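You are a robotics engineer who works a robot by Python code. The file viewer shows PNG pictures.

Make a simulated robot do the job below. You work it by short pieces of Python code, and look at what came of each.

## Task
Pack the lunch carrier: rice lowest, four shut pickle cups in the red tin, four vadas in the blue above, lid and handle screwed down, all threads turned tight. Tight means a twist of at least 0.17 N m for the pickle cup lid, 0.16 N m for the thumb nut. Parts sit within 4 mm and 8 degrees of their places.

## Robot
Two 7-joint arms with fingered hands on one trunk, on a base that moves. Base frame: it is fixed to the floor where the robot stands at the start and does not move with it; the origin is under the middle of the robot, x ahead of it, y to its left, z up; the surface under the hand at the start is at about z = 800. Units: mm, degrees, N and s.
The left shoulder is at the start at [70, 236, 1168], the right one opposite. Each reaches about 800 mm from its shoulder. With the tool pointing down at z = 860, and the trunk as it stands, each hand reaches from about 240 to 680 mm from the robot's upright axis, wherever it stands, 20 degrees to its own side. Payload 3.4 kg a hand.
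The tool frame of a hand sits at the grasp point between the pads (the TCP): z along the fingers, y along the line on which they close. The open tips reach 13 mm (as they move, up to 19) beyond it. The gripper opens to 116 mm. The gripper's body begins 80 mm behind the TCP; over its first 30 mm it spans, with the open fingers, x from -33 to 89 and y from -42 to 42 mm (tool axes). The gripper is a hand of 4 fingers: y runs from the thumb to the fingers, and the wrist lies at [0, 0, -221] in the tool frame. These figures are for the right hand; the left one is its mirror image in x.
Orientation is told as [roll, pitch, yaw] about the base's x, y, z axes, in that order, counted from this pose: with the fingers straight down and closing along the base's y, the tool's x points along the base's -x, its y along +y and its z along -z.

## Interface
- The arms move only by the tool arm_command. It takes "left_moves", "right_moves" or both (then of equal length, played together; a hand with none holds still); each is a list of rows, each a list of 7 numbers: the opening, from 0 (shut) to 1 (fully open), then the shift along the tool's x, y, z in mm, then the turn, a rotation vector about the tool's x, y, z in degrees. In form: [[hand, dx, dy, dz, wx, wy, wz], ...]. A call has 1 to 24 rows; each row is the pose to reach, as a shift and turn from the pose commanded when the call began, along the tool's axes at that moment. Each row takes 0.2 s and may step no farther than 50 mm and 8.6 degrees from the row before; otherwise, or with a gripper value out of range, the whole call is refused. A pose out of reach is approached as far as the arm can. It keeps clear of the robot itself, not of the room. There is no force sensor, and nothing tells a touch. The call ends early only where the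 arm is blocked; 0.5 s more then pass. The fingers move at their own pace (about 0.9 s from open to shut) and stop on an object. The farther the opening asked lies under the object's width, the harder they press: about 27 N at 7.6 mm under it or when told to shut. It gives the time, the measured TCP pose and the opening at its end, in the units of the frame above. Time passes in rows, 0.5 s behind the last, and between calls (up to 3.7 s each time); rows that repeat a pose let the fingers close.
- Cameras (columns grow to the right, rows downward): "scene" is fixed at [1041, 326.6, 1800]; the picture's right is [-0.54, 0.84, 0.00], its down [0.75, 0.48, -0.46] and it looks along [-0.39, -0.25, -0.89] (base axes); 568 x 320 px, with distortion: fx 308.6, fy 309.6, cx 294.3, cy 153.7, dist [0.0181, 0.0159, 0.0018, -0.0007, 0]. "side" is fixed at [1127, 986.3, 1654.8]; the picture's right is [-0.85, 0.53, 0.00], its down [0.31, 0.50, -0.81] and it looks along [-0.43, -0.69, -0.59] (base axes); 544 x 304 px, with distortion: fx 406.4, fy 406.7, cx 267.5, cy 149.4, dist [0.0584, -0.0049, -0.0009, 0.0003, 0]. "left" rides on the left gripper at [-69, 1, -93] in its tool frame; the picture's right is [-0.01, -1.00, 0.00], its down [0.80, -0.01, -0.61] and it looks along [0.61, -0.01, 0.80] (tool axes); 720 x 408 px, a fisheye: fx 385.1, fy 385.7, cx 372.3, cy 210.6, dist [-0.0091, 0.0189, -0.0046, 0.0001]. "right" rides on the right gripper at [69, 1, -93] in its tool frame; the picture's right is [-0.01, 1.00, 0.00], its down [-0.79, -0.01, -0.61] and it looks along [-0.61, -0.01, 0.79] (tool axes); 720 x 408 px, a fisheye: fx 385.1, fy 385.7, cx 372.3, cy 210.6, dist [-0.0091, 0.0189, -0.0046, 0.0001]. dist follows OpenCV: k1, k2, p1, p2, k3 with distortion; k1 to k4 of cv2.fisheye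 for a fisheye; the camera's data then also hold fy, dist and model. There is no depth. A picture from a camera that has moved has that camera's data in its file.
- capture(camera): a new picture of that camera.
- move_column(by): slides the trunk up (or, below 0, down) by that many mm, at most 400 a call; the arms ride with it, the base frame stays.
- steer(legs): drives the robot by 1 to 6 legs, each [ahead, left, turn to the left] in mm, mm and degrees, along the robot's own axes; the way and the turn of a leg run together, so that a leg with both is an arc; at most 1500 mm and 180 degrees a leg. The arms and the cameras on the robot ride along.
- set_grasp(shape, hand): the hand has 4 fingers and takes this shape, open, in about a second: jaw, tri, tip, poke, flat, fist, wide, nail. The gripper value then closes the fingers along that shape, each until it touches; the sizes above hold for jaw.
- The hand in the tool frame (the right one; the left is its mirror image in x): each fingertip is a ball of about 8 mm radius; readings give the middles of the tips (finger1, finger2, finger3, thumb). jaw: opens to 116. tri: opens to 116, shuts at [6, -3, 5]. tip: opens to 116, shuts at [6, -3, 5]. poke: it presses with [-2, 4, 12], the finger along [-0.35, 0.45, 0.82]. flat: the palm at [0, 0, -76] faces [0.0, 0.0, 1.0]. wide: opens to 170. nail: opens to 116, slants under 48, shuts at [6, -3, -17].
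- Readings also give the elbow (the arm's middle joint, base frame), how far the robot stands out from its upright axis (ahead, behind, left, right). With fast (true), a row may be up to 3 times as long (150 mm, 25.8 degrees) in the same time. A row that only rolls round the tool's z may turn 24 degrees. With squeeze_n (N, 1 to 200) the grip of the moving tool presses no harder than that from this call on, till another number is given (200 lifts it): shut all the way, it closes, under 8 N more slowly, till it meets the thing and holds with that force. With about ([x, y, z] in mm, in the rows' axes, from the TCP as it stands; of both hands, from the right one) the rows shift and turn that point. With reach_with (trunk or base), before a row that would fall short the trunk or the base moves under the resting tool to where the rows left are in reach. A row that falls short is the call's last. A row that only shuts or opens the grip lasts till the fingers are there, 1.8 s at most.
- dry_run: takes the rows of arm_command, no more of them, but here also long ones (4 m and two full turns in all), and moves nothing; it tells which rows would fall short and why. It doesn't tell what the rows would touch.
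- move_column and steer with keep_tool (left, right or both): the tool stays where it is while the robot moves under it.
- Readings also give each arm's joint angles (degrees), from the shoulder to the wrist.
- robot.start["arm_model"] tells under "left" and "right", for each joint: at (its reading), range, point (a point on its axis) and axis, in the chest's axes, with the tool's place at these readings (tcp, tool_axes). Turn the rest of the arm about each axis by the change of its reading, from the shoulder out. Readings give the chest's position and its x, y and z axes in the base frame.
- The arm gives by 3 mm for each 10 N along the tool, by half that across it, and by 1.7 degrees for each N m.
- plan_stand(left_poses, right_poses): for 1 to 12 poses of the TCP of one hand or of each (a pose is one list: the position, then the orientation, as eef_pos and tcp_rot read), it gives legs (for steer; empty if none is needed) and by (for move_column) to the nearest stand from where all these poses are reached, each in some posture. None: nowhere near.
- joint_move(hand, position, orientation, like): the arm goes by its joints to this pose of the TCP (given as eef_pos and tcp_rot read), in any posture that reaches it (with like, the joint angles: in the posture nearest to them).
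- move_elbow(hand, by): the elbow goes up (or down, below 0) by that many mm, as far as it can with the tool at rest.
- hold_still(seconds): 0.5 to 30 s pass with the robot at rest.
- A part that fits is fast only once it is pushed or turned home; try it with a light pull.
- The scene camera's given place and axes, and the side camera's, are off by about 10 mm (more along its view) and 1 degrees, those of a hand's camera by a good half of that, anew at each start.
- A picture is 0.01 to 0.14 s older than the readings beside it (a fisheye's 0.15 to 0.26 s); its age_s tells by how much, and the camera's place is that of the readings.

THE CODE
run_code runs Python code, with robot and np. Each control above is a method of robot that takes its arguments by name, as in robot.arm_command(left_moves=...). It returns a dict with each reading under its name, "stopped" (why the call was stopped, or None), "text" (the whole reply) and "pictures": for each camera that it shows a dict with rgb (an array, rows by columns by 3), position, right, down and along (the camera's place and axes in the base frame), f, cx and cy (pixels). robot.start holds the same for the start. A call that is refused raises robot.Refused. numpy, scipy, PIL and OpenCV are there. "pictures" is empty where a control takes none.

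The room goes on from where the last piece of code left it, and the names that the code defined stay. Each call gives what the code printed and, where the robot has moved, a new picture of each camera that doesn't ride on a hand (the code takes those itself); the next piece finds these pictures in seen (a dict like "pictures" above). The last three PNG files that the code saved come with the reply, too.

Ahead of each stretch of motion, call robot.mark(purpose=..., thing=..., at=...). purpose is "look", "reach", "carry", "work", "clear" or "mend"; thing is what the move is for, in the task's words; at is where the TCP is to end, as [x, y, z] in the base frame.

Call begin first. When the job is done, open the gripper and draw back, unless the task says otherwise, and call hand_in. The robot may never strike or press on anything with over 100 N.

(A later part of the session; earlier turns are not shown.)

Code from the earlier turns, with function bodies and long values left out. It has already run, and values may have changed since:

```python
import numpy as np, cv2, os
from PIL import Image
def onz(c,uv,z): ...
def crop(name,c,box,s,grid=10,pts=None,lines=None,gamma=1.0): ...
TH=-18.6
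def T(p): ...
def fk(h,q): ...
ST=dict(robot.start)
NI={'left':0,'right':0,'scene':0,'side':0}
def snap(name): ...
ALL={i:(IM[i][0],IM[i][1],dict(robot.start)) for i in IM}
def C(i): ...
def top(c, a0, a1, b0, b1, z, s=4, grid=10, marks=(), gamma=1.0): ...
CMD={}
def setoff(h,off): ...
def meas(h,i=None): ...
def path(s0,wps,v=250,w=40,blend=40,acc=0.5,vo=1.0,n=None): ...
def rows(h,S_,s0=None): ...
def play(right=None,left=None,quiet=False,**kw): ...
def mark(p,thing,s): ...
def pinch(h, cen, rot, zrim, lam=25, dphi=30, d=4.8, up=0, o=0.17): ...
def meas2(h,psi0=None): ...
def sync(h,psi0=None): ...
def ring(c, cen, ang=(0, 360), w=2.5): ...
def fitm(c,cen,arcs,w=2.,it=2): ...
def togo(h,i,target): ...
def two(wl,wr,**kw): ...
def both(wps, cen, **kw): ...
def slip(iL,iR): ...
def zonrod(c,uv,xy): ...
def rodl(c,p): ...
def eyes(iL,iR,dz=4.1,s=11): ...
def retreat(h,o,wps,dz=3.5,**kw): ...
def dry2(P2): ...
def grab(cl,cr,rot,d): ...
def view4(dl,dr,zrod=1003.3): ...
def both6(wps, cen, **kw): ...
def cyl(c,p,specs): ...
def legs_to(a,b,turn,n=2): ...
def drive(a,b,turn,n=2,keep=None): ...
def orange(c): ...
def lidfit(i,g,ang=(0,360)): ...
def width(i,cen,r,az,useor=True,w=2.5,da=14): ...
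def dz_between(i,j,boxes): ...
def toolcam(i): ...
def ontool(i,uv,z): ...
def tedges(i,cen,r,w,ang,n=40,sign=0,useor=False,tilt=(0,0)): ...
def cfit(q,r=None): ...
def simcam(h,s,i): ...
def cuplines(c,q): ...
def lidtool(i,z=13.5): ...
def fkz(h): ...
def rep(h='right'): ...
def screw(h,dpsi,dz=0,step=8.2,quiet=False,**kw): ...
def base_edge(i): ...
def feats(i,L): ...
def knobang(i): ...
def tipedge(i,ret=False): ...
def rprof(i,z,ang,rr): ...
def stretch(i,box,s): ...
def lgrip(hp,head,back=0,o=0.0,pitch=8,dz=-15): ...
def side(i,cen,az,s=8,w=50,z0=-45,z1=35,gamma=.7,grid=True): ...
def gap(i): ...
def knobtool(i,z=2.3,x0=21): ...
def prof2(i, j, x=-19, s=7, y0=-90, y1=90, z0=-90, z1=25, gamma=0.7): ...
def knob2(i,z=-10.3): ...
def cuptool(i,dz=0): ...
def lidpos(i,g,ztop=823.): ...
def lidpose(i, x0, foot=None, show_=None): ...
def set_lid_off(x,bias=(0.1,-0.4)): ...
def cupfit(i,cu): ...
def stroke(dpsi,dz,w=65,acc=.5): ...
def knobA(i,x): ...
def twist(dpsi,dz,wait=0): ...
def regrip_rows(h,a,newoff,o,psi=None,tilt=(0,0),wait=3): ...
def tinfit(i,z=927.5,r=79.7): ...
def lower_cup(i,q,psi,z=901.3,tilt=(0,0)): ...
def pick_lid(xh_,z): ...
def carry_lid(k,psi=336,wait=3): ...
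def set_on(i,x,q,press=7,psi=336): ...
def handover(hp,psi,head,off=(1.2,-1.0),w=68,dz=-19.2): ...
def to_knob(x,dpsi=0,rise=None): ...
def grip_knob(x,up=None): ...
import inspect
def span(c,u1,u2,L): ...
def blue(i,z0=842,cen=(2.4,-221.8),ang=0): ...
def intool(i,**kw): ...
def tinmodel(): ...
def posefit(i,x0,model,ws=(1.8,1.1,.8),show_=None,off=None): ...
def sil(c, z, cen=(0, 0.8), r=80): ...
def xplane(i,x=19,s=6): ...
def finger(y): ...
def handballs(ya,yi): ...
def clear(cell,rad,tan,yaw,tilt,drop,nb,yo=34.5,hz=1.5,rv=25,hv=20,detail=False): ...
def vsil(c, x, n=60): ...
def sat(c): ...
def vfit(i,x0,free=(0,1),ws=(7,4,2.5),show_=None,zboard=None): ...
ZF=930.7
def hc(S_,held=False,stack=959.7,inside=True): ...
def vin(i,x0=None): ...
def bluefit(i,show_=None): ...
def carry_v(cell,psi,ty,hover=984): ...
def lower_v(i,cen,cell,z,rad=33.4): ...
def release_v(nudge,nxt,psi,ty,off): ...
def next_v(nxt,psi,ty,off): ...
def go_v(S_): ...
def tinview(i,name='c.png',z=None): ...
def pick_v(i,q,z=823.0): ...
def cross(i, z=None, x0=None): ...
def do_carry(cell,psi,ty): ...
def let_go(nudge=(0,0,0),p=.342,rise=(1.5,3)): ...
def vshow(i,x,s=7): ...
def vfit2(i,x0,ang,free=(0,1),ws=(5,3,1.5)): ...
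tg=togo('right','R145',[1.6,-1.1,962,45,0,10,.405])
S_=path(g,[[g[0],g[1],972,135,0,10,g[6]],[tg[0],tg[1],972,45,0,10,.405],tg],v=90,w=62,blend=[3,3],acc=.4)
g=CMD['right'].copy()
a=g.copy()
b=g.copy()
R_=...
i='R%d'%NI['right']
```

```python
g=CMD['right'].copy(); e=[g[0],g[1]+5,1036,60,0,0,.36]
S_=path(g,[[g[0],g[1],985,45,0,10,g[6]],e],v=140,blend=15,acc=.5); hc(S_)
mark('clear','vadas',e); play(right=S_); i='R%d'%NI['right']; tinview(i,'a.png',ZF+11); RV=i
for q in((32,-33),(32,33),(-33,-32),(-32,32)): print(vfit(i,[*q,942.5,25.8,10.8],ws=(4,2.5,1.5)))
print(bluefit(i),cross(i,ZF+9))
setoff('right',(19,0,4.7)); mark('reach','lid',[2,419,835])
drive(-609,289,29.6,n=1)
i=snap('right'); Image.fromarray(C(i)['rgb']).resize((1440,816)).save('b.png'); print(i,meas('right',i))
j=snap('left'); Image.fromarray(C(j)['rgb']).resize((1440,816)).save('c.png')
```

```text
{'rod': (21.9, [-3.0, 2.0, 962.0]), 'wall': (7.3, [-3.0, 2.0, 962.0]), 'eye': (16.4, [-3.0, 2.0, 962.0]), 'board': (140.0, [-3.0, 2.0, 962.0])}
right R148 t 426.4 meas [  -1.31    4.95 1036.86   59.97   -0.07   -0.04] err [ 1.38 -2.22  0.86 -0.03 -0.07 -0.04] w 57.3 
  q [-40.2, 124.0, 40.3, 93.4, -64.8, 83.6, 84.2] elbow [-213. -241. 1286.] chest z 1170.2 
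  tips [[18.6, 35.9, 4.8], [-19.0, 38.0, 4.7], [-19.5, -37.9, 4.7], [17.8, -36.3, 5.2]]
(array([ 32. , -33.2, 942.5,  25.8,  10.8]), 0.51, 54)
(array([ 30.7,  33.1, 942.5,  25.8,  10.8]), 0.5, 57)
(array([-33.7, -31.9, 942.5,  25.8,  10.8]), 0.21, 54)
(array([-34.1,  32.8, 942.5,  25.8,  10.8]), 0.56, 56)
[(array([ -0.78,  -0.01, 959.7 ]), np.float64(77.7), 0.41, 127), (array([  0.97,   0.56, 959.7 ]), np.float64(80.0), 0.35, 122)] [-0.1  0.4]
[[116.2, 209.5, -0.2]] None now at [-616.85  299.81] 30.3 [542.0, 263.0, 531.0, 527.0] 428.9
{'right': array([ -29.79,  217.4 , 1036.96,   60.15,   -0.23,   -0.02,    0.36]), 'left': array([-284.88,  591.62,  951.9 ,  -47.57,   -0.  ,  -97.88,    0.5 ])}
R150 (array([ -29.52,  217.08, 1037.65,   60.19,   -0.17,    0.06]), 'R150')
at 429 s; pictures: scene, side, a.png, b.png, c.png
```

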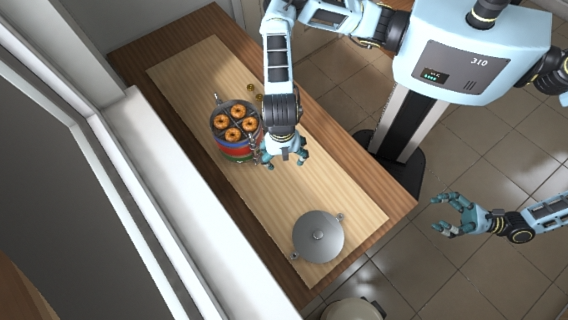

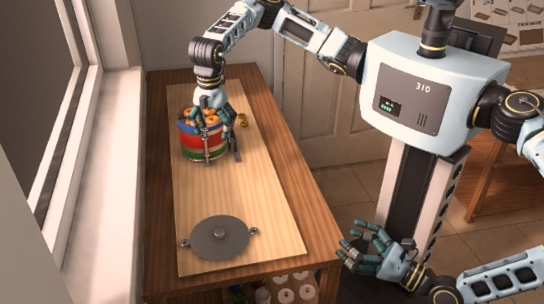

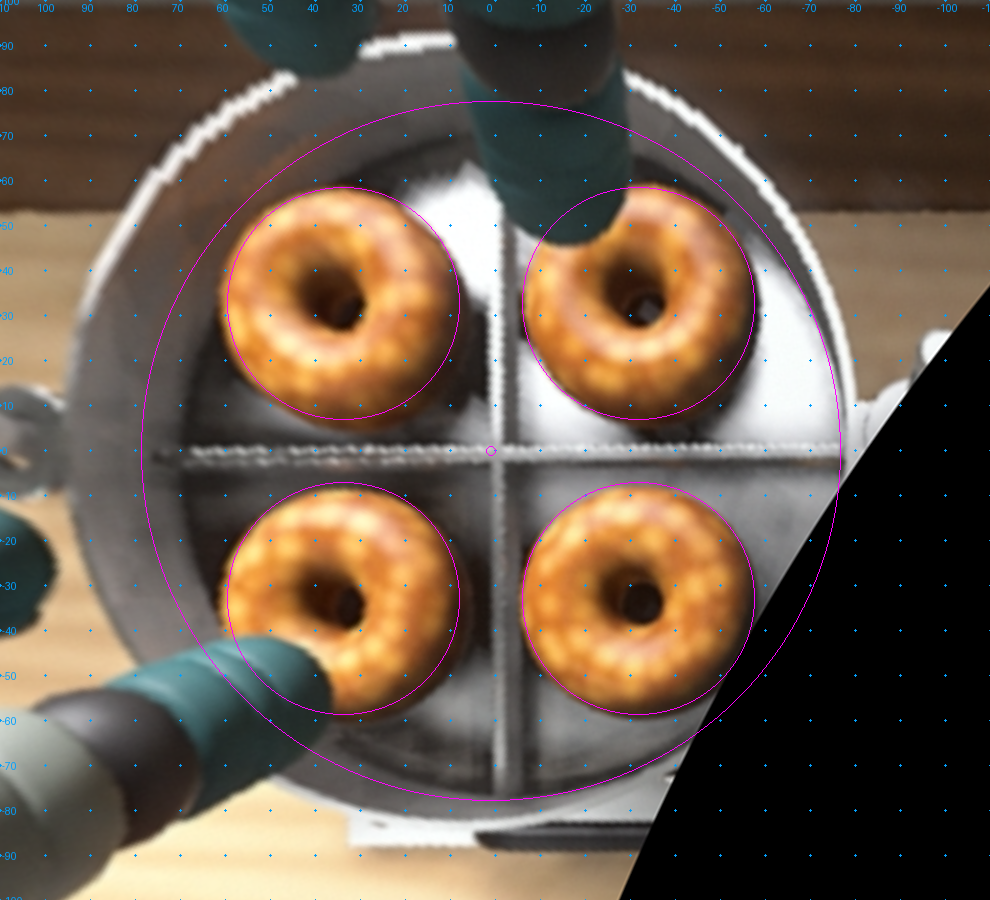

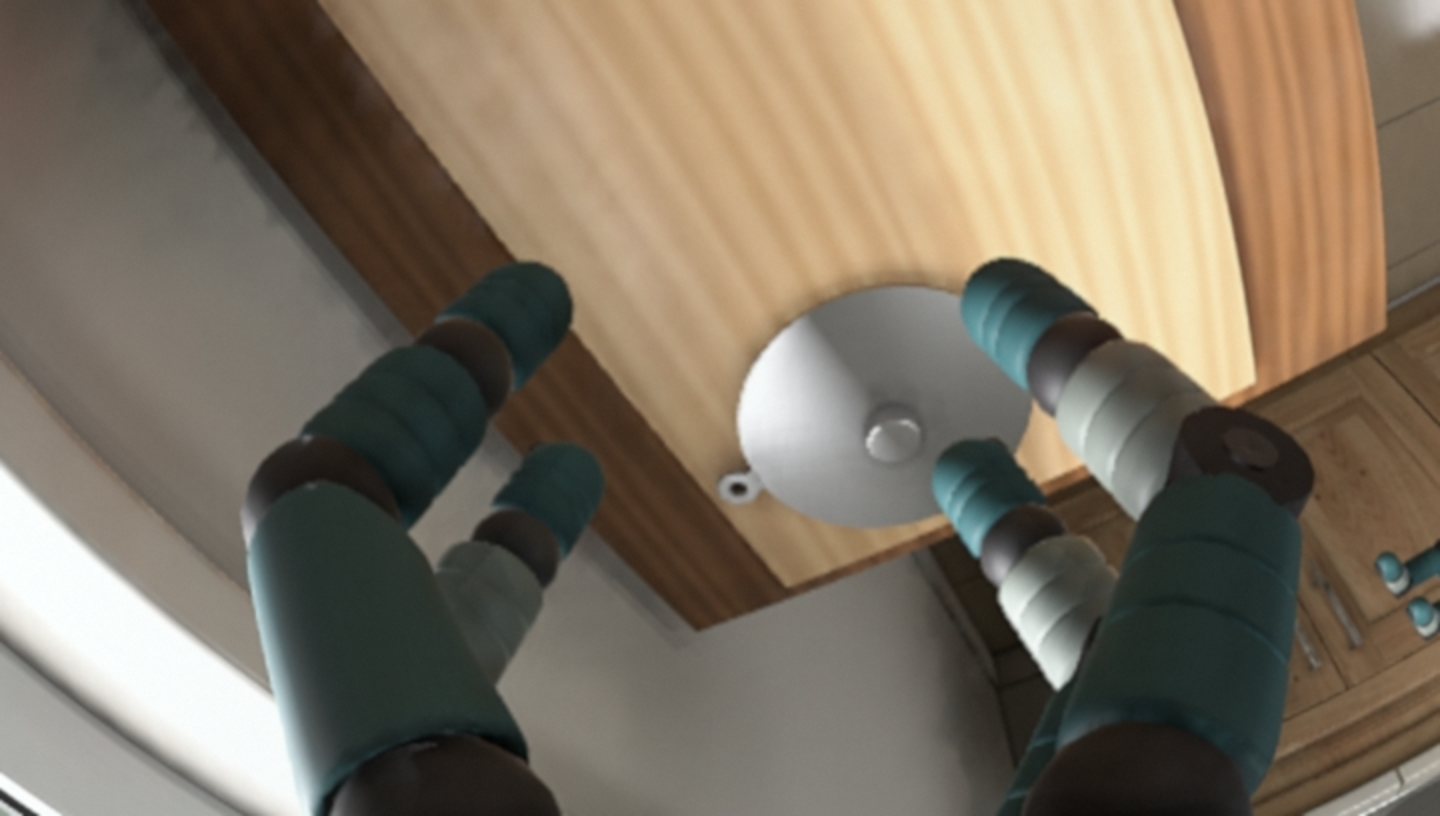

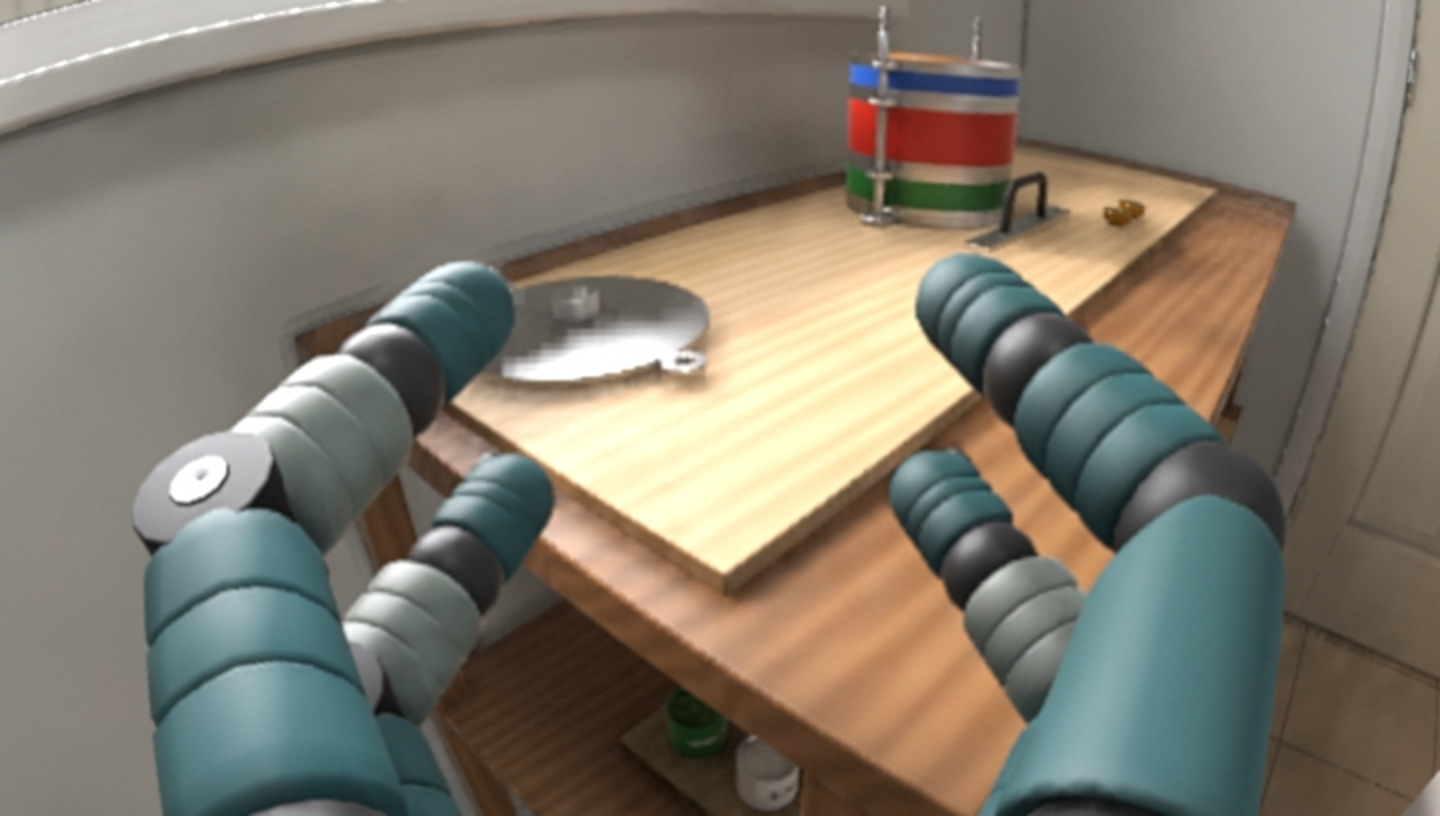

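```python
g=CMD['right'].copy(); e=[1.5,420.5,862,90,0,0,.235]
S_=path(g,[[0,410,920,88,0,0,.25],e],v=220,blend=40,acc=.6)
if dry2(dict(right=S_)):
    play(right=S_); rep(); i='R%d'%NI['right']; c=C(i); Image.fromarray(c['rgb']).resize((1440,816)).save('b.png')
    print(blue(i,z0=819.5,cen=(2,419.3)))
    top(c,-110,115,330,510,819.5,5,10).save('a.png'); crop('c.png',c,(320,20,450,130),9,grid=10)
```

```text
dry right hand would fall short: row 6, 7, 8, 9, 10 (row 6: joint 1, 2 at its end (1 is at the shoulder); short by 22.0 mm and 3.0 degrees; another posture of the arm reaches the last pose; with reach_with the robot looks for a place from which the rows are in reach)
at 429 s; pictures: scene, side
```

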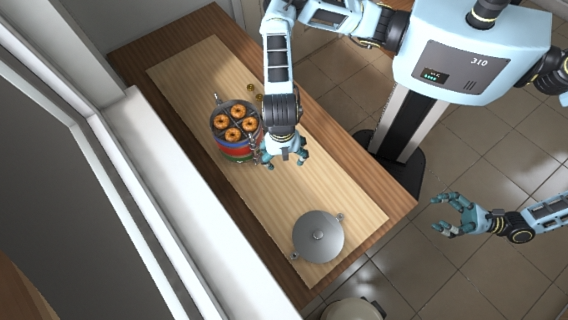

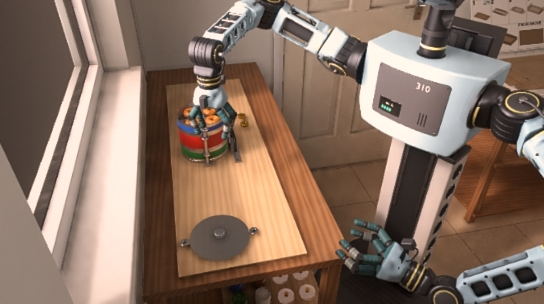

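```python
am=robot.start['arm_model']['right']; print(am)
print(ST['right_joint angles'])
for k in(56,76,92,98,104,108): print(k,ALL['R%d'%k][2]['right_joint angles'],meas('right','R%d'%k)[0].round(0))
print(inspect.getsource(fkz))
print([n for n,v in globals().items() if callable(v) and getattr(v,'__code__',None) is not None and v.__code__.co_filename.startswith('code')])
```

```text
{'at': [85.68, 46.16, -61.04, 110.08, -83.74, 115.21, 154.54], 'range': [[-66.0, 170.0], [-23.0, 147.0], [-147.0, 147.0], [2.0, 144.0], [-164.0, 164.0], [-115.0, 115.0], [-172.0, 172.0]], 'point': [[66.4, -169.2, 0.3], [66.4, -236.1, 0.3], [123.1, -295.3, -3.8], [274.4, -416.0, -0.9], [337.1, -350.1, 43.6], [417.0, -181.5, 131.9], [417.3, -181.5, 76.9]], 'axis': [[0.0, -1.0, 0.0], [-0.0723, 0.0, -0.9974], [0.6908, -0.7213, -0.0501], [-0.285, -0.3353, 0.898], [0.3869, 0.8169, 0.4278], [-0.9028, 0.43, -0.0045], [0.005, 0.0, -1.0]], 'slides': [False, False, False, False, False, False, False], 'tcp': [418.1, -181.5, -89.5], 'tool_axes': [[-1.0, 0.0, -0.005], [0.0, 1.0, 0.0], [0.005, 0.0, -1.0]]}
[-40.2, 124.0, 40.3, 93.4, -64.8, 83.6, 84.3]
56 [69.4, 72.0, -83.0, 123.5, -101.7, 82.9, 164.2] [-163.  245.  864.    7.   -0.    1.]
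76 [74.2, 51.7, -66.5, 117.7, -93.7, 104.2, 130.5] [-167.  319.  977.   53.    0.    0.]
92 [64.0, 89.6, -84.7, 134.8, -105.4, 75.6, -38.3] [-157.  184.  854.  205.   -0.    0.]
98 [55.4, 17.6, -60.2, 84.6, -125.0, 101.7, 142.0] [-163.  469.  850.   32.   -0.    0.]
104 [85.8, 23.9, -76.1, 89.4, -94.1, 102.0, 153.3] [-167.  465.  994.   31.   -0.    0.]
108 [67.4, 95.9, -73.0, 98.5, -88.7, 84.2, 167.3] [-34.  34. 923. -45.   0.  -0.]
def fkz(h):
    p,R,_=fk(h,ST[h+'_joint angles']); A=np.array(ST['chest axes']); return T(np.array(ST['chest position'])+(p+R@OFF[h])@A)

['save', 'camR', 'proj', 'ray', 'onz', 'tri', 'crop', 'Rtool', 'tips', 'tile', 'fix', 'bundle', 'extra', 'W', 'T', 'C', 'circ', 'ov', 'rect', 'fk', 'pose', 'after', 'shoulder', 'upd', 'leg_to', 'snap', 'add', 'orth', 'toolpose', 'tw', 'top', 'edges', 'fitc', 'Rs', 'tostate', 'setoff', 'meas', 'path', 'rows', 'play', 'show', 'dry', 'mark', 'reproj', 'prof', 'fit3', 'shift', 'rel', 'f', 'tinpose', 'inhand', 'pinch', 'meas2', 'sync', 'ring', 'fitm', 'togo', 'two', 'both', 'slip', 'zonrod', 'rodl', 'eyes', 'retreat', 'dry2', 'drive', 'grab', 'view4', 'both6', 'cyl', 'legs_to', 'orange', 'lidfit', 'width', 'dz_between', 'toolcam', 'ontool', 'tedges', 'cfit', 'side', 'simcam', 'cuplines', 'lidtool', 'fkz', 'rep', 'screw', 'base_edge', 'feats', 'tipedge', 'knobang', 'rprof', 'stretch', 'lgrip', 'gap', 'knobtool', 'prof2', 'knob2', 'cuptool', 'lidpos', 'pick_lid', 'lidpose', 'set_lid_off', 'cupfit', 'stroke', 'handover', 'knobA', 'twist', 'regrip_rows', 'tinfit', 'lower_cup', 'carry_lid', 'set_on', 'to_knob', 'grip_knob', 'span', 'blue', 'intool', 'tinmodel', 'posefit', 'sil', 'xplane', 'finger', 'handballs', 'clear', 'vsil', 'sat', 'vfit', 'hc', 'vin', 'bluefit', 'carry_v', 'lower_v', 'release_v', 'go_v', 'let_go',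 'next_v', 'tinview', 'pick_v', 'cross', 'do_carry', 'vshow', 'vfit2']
at 429 s; pictures: none, as the robot has not moved
```

```python
print(fk('right',ST['right_joint angles'])); print(ST['chest position'],ST['chest axes'],ST['right_elbow']); print(ST['text'])
```

```text
(array([ 479.45, -350.42, -126.17]), array([[-0.87, -0.5 ,  0.01],
       [-0.5 ,  0.87,  0.  ],
       [-0.01,  0.  , -1.  ]]), array([[  66.4 , -169.2 ,    0.3 ],
       [  66.4 , -236.1 ,    0.3 ],
       [  95.93, -304.14,   35.44],
       [ 191.4 , -452.5 ,  115.09],
       [ 291.25, -435.75,  116.97],
       [ 478.26, -351.12,   95.23],
       [ 478.57, -350.95,   40.23]]))
[208.4, 360.2, 1170.6] [[0.9799, 0.1996, -0.0021], [-0.1996, 0.9799, 0.0005], [0.0022, -0.0001, 1.0]] [487.0, -46.7, 1282.5]
clock: 428.9
left_eef_pos: [613.7, 538.3, 931.9]
left_tcp_rot: [-179.6, -82.1, 113.4]
left_width: 58.4
left_shape: jaw
left_fingertips: [[-19.1, 38.6, 5.3], [18.9, 37.0, 4.7], [18.6, -38.1, 3.7], [-18.5, -37.1, 5.0]]
left_joint angles: [67.4, 60.5, -112.3, 98.5, -148.7, -54.2, -61.4]
left_elbow: [322.6, 855.2, 1099.0]
right_eef_pos: [750.5, 113.5, 1041.0]
right_tcp_rot: [0.3, -0.1, 41.5]
right_width: 60.9
right_shape: wide
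right_fingertips: [[18.8, 38.9, 4.3], [-19.4, 38.9, 5.4], [-19.5, -37.9, 4.7], [18.3, -39.2, 5.6]]
right_joint angles: [-40.2, 124.0, 40.3, 93.4, -64.8, 83.6, 84.3]
right_elbow: [487.0, -46.7, 1282.5]
trunk travel left (down, up): [-677.0, 263.0]
robot x, y, heading: [206.3, 365.9, 11.7]
stands out: [542.0, 263.0, 531.0, 527.0]
chest position: [208.4, 360.2, 1170.6]
chest axes: [[0.9799, 0.1996, -0.0021], [-0.1996, 0.9799, 0.0005], [0.0022, -0.0001, 1.0]]
at 429 s; pictures: none, as the robot has not moved
```

```python
x,y,h=ST['robot x, y, heading']; B0=T([x,y,0])[:2]; print(B0,h-TH)
def pre(s,newb,dturn):
    # the state that stands to the robot now as s would after the drive
    s=np.array(s,float); t=np.radians(-dturn); Rz=np.array([[np.cos(t),-np.sin(t)],[np.sin(t),np.cos(t)]]); s[:2]=B0+Rz@(s[:2]-newb); s[3]-=dturn; return s
def drytest(L,newb,dturn):
    S_=np.array([pre(s,np.array(newb,float),dturn) for s in L]); print(robot.dry_run(right_moves=rows('right',S_))['text'].split('\n')[0])
o=.2
L1=[[1.5,420.5,862,90,0,0,o],[1.5,420.5,832,90,0,0,o],[0,380,950,100,0,0,o],[0,150,1035,150,0,0,o],[0,1,1035,180,0,0,o],[0,1,972,180,0,0,o],[0,1,1040,180,0,0,o],[-103,0,1000,135,0,0,o],[-103,0,857,90,0,0,o],[-103,0,1060,90,0,0,o],[0,0,1060,90,0,0,o],[0,0,1020,90,0,0,o],[-100,-100,1080,90,0,0,o],[-162,-176,825,90,0,0,o]]
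L2=[[1.5,420.5,862,90,0,0,o],[0,150,1035,150,0,0,o],[-162,-116,900,180,0,0,o],[-162,-116,825,180,0,0,o],[-100,-100,1030,200,0,0,o],[0,-93,1030,240,0,0,o],[0,-93,995,240,0,0,o],[0,-93,995,120,0,0,o],[0,-93,995,0,0,0,o],[0,93,1030,120,0,0,o],[0,93,995,240,0,0,o],[0,93,995,120,0,0,o],[0,93,995,0,0,0,o]]
for nb_,dt in(((-622,300),15),((-622,300),20),((-622,300),25)):
    print(dt); drytest(L1,nb_,dt); drytest(L2,nb_,dt)
d=C(snap('side')); print(T(onz(d,np.array([[492,208],[520,225],[470,200]],float),0)).round(), T(onz(d,np.array([[500,75],[544,100]],float),800)).round())
print(T(ST['left_elbow']))
```

```text
[-616.85  299.81] 30.3
15
right hand would fall short: row 14 (row 14: joint 2, 6 at its end (1 is at the shoulder); short by 138.0 mm and 0.0 degrees; another posture of the arm reaches the last pose; with reach_with the robot looks for a place from which the rows are in reach)
right hand would fall short: row 5, 6 (row 5: joint 1, 6 at its end (1 is at the shoulder); short by 45.0 mm and 4.0 degrees; another posture of the arm reaches the last pose; with reach_with the robot looks for a place from which the rows are in reach)
20
right hand would fall short: row 9, 14 (row 9: joint 2, 6 at its end (1 is at the shoulder); short by 121.0 mm and 37.0 degrees; another posture of the arm reaches the last pose; with reach_with the robot looks for a place from which the rows are in reach)
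right hand would fall short: row 5, 6 (row 5: joint 1, 6 at its end (1 is at the shoulder); short by 52.0 mm and 5.0 degrees; another posture of the arm reaches the last pose; with reach_with the robot looks for a place from which the rows are in reach)
25
right hand would fall short: row 8, 9, 10, 13, 14 (row 8: joint 2, 6 at its end (1 is at the shoulder); short by 31.0 mm and 13.0 degrees; another posture of the arm reaches the last pose; with reach_with the robot looks for a place from which the rows are in reach)
right hand would fall short: row 3, 4, 5, 6 (row 3: joint 2 at its end (1 is at the shoulder); short by 204.0 mm and 17.0 degrees; another posture of the arm reaches the last pose; with reach_with the robot looks for a place from which the rows are in reach)
[[-1588.  -196.     0.]
 [-1646.   -50.     0.]
 [-1509.  -281.     0.]] [[-1406.  -294.   800.]
 [-1420.   -46.   800.]]
[-662.69  800.65 1099.  ]
at 429 s; pictures: scene, side
```

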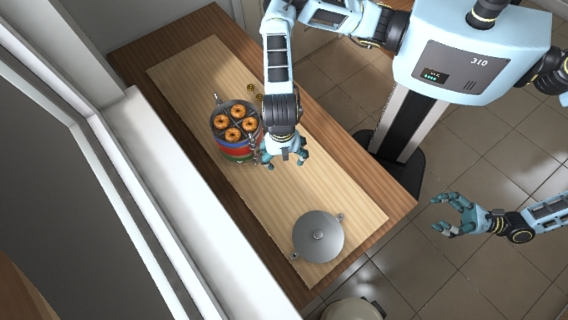

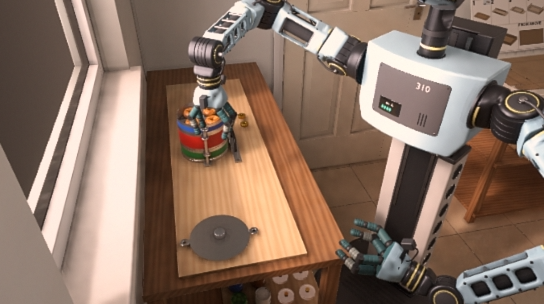

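```python
mark('reach','lid',[2,419,835])
drive(-619,300,45.5,n=1)
g=CMD['right'].copy(); e=[1.5,420.5,862,90,0,0,.235]
S_=path(g,[[0,418,915,89,0,0,.25],e],v=200,blend=35,acc=.6)
if dry2(dict(right=S_)):
    play(right=S_); rep(); i='R%d'%NI['right']; c=C(i); Image.fromarray(c['rgb']).resize((1440,816)).save('b.png')
    print(blue(i,z0=819.5,cen=(2,419.3)))
    top(c,-110,115,330,510,819.5,5,10).save('a.png'); crop('c.png',c,(320,20,450,130),9,grid=10)
```

```text
[[-1.6, 1.5, 15.2]] None now at [-622.3  294.7] 44.8 [542.0, 263.0, 531.0, 527.0] 430.3
{'right': array([ -31.03,  371.35, 1036.99,   75.11,   -0.16,    0.01,    0.36]), 'left': array([-374.64,  667.8 ,  951.82,  -32.57,    0.06,  -97.91,    0.5 ])}
dry every row is in reach
right R152 t 432.7 meas [  2.03 419.1  861.67  89.74  -0.05   0.15] err [ 0.53 -1.4  -0.33 -0.26 -0.05  0.15] w 40.0 
  q [-66.4, 139.0, 35.1, 78.3, -60.7, 58.4, 65.3] elbow [-135.  209. 1240.] chest z 1170.7 
  tips [[18.7, 28.8, 5.7], [-19.0, 28.6, 5.2], [-18.5, -28.0, 4.2], [18.3, -28.4, 3.6]]
  cmd [  1.5  420.5  862.    90.     0.     0.     0.24] read [ -0.6  420.36 862.83  89.9    0.     0.1 ] fk [ -2.2 417.6 862.8] [110.0, -230.0]
(array([  2.4, 418.5, 819.1]), np.float64(0.18), (np.float64(5.04), 0.15, 54), (np.float64(5.32), 0.09, 55))
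at 433 s; pictures: scene, side, b.png, a.png, c.png
```

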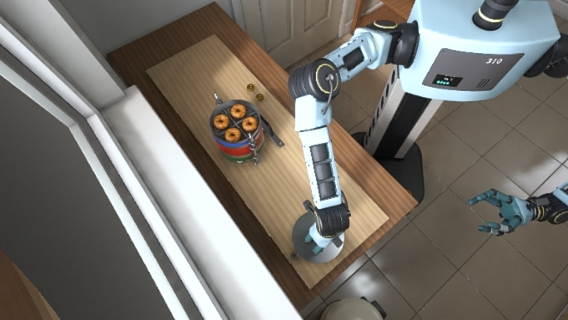

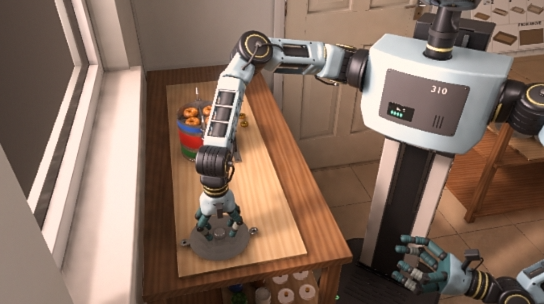

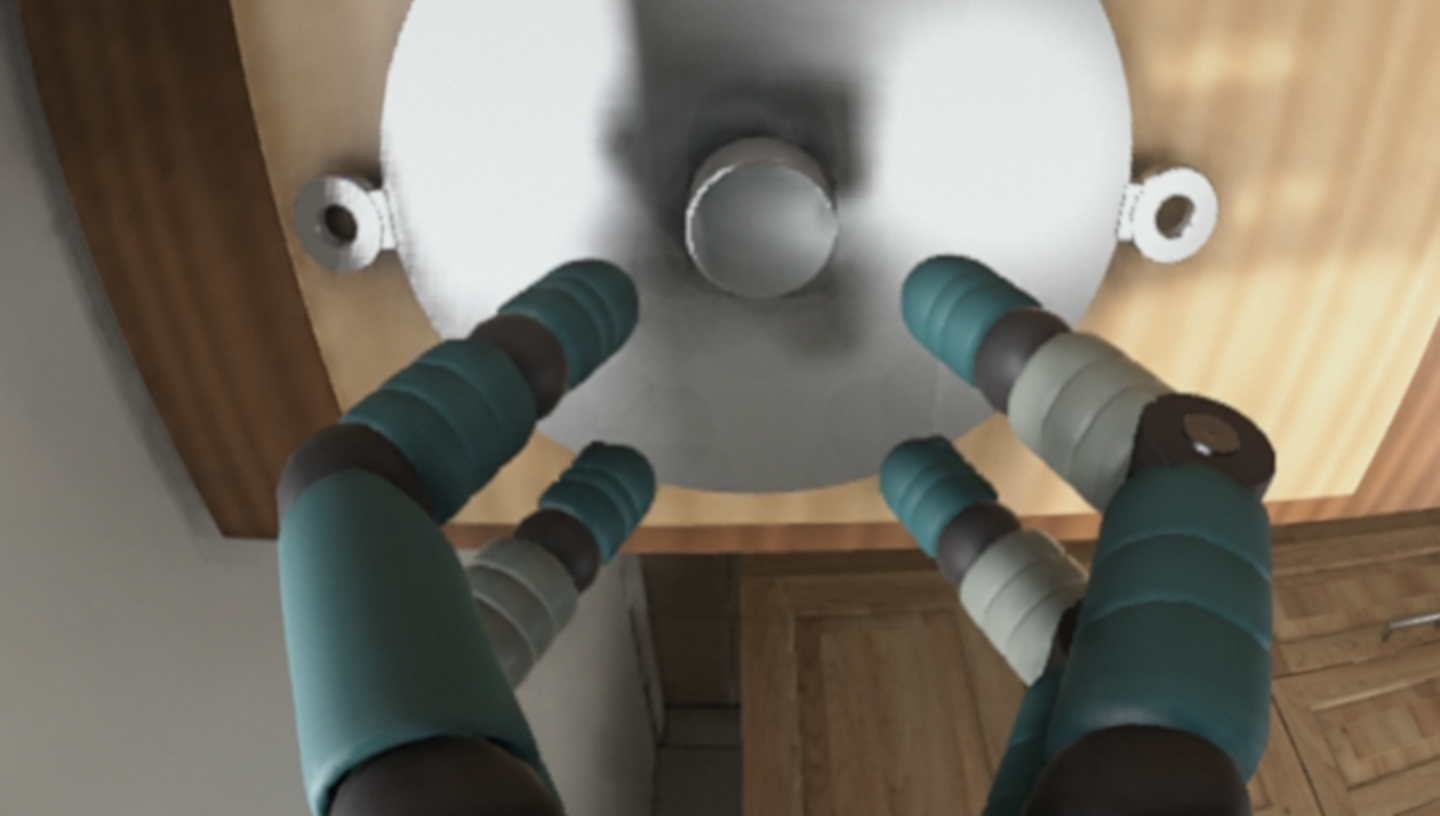

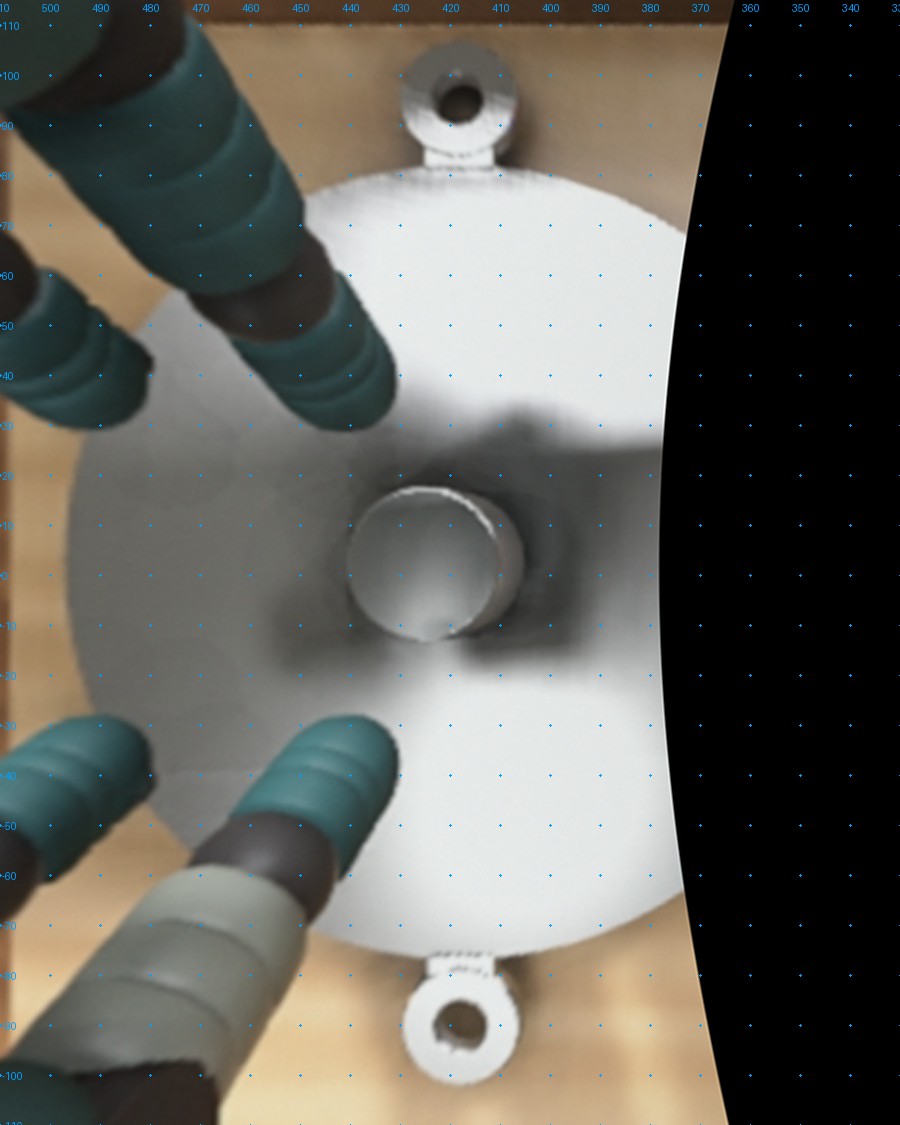

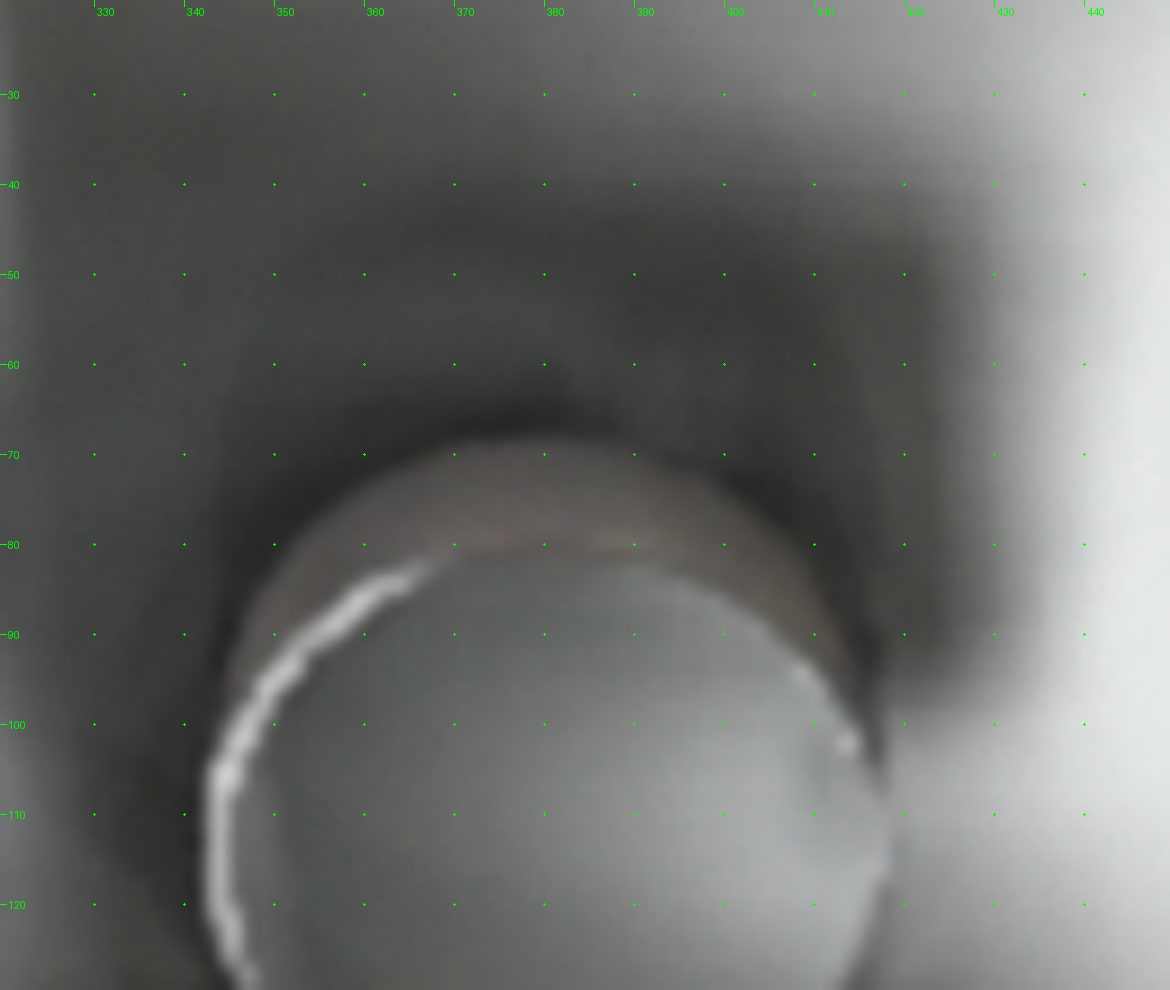

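```python
g=CMD['right'].copy(); tg=togo('right','R152',[2.4,418.6,831.3,90.15,0,0,.2]); tg[4:]=[0,0,.2]; print(tg)
S_=path(g,[[tg[0],tg[1],848,tg[3],0,0,.215],tg],v=75,blend=6,acc=.4); s=tg.copy(); s[6]=0
if dry2(dict(right=S_)):
    play(right=np.vstack([S_,[tg,s,s]]),squeeze_n=20); rep(); i='R%d'%NI['right']; print(intool(i,z0=819.5,cen=(2.4,418.5))); Image.fromarray(C(i)['rgb']).resize((1440,816)).save('b.png')
```

```text
[  1.87 420.   831.63  90.41   0.     0.     0.2 ]
dry every row is in reach
right R153 t 435.5 meas [  2.82 420.11 832.71  90.32   0.    -0.13] err [ 0.95  0.11  1.08 -0.09  0.   -0.13] w 18.2 
  q [-65.8, 146.5, 23.5, 76.4, -48.3, 49.6, 59.4] elbow [-142.  237. 1244.] chest z 1169.0 
  tips [[18.1, 21.6, 4.9], [-18.7, 8.5, 3.5], [-19.6, -11.2, 3.7], [17.9, -20.2, 3.9]]
  cmd [  1.87 420.   831.63  90.41   0.     0.     0.  ] read [  0.19 420.38 832.97  90.4   -0.1   -0.1 ] fk [ -1.7 418.6 834. ] [110.0, -230.0]
(array([19.83,  1.03, 17.21]), array([  1.8, 419.3, 820.2]), np.float64(0.09))
at 435 s; pictures: scene, side, b.png
```

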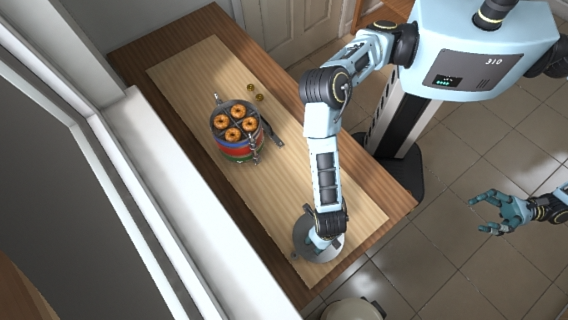

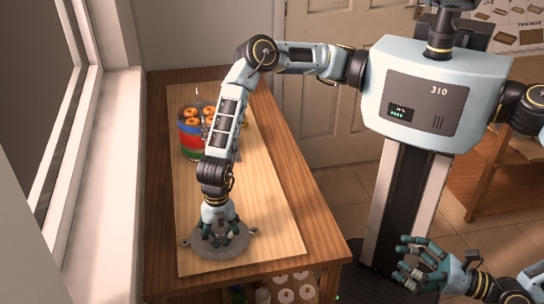

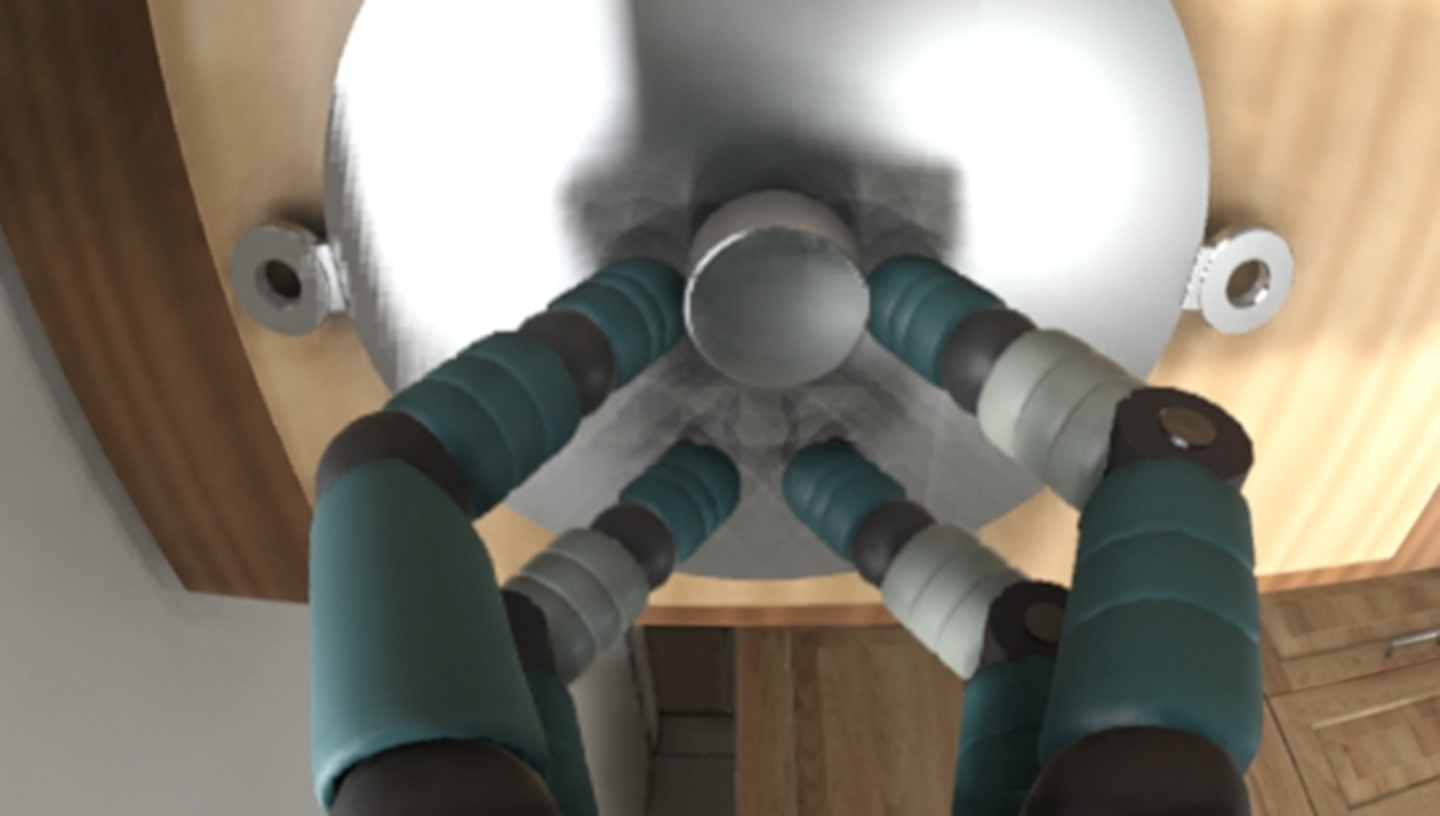

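```python
def lidmodel():
    P=[];N=[];K=[]
    for t in np.radians(np.r_[np.arange(50,80,1.5),np.arange(-80,-50,1.5),np.arange(102,122,1.5),np.arange(-122,-102,1.5),np.arange(165,196,1.5)]):
        n=np.array([np.cos(t),np.sin(t),0]); P.append(n*79.6+[0,0,.5]); N.append(n); K.append(0)
    for sg in(1,-1):
        for t in np.radians(np.arange(0,360,10)):
            n=np.array([np.cos(t),np.sin(t),0]); P.append(n*5.2+[0,93*sg,0]); N.append(n); K.append(2)
            if n[1]*sg>-.3 and n[0]<.5: P.append(n*12+[0,93*sg,0]); N.append(n); K.append(3)
    for t in np.radians(np.arange(0,360,10)):
        n=np.array([np.cos(t),np.sin(t),0]); P.append(n*13.7+[0,0,-16]); N.append(n); K.append(4)
    return np.array(P,float),np.array(N,float),np.array(K)
LM=lidmodel(); x0=posefit('R153',[19.8,1,17.2,0,0,0],LM,ws=(2,1.2,.8)); print(x0)
g=CMD['right'].copy(); e=[-23,408,1045,195.3,0,0,0]
S_=path(g,[[g[0],g[1],880,95],e],v=170,w=40,blend=30,acc=.7); S_=np.vstack([[g],S_])
mark('carry','lid',[0,1,975])
if dry2(dict(right=S_)):
    play(right=S_); rep(); i='R%d'%NI['right']; print(posefit(i,x0[0],LM,ws=(2.5,1.5,.8),show_='a.png'))
```

```text
(array([19.58,  0.77, 17.31, -0.31,  0.29,  0.17]), 0.28, 180)
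dry every row is in reach
right R154 t 439.8 meas [ -22.59  408.38 1044.66  195.25    0.08   -0.18] err [ 0.41  0.38 -0.34 -0.05  0.08 -0.18] w 15.7 
  q [-37.7, 127.4, 37.9, 94.9, -61.6, 82.1, -33.9] elbow [-162.  121. 1297.] chest z 1170.0 
  tips [[18.6, 18.0, 3.7], [-18.9, 3.7, 4.4], [-19.1, -6.1, 4.9], [17.5, -18.8, 3.9]]
  cmd [ -23.   408.  1045.   195.3    0.     0.     0. ] read [ -22.93  407.51 1044.63  195.1    -0.     -0.2 ] fk [ -28.2  405.9 1044.5] [220.0, -140.0]
(array([19.98,  0.41, 17.11,  0.47, -0.34,  0.11]), 0.36, 165)
at 440 s; pictures: scene, side, a.png
```

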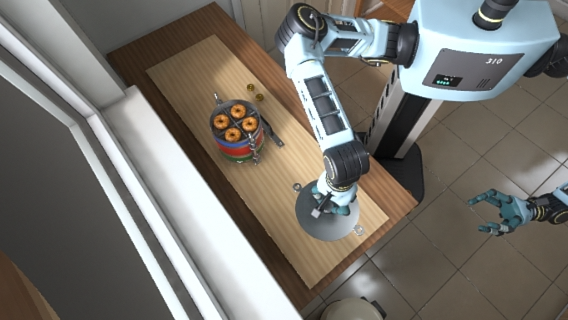

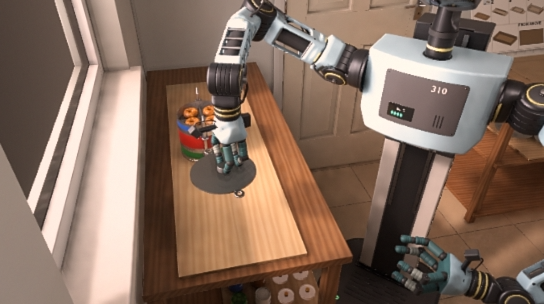

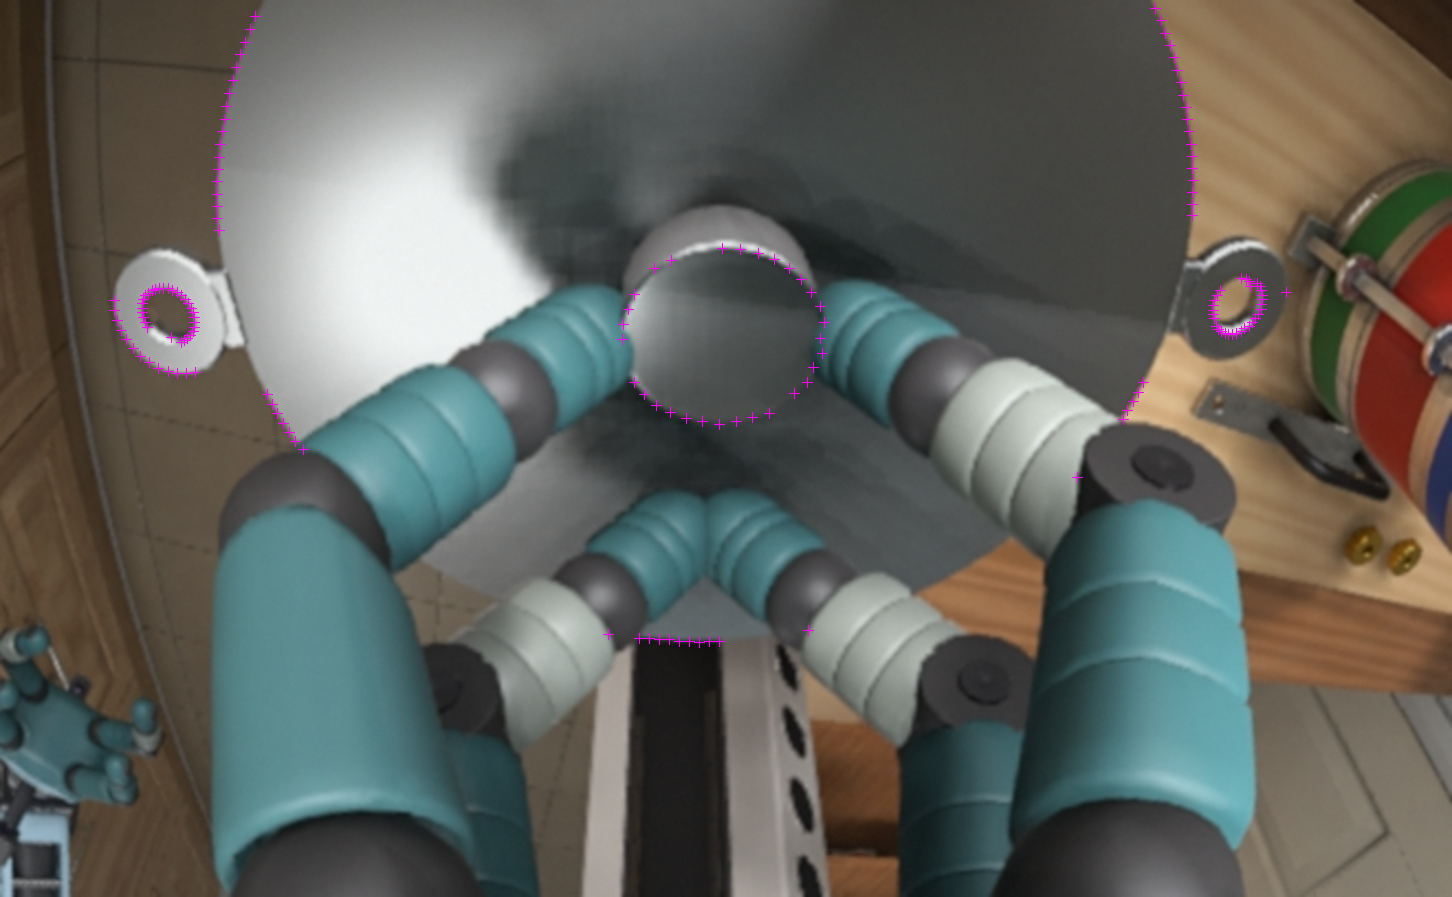

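```python
setoff('right',(20,.4,17.1))
mark('carry','lid',[0,1,975])
drive(-610,50,29.5,n=1)
i=snap('right'); print(i,meas('right',i)); print(posefit(i,[20,.4,17.1,.4,-.3,.1],LM,ws=(2,1.2,.8),show_='a.png'))
j=snap('left'); crop('b.png',C(j),(290,0,490,160),7,grid=10)
```

```text
[[-138.4, -203.2, -15.3]] None now at [-608.65   44.38] 29.1 [571.0, 263.0, 532.0, 518.0] 442.3
{'right': array([  -5.  ,   -6.78, 1032.09,  179.32,    0.1 ,   -0.12,    0.  ]), 'left': array([-272.31,  338.68,  951.67,  -48.56,    0.11,  -97.89,    0.5 ])}
R156 (array([  -4.31,   -6.11, 1033.32,  179.33,    0.11,   -0.14]), 'R156')
(array([20.52,  0.98, 17.4 ,  1.15, -0.71,  0.24]), 0.37, 173)
at 442 s; pictures: scene, side, a.png, b.png
```

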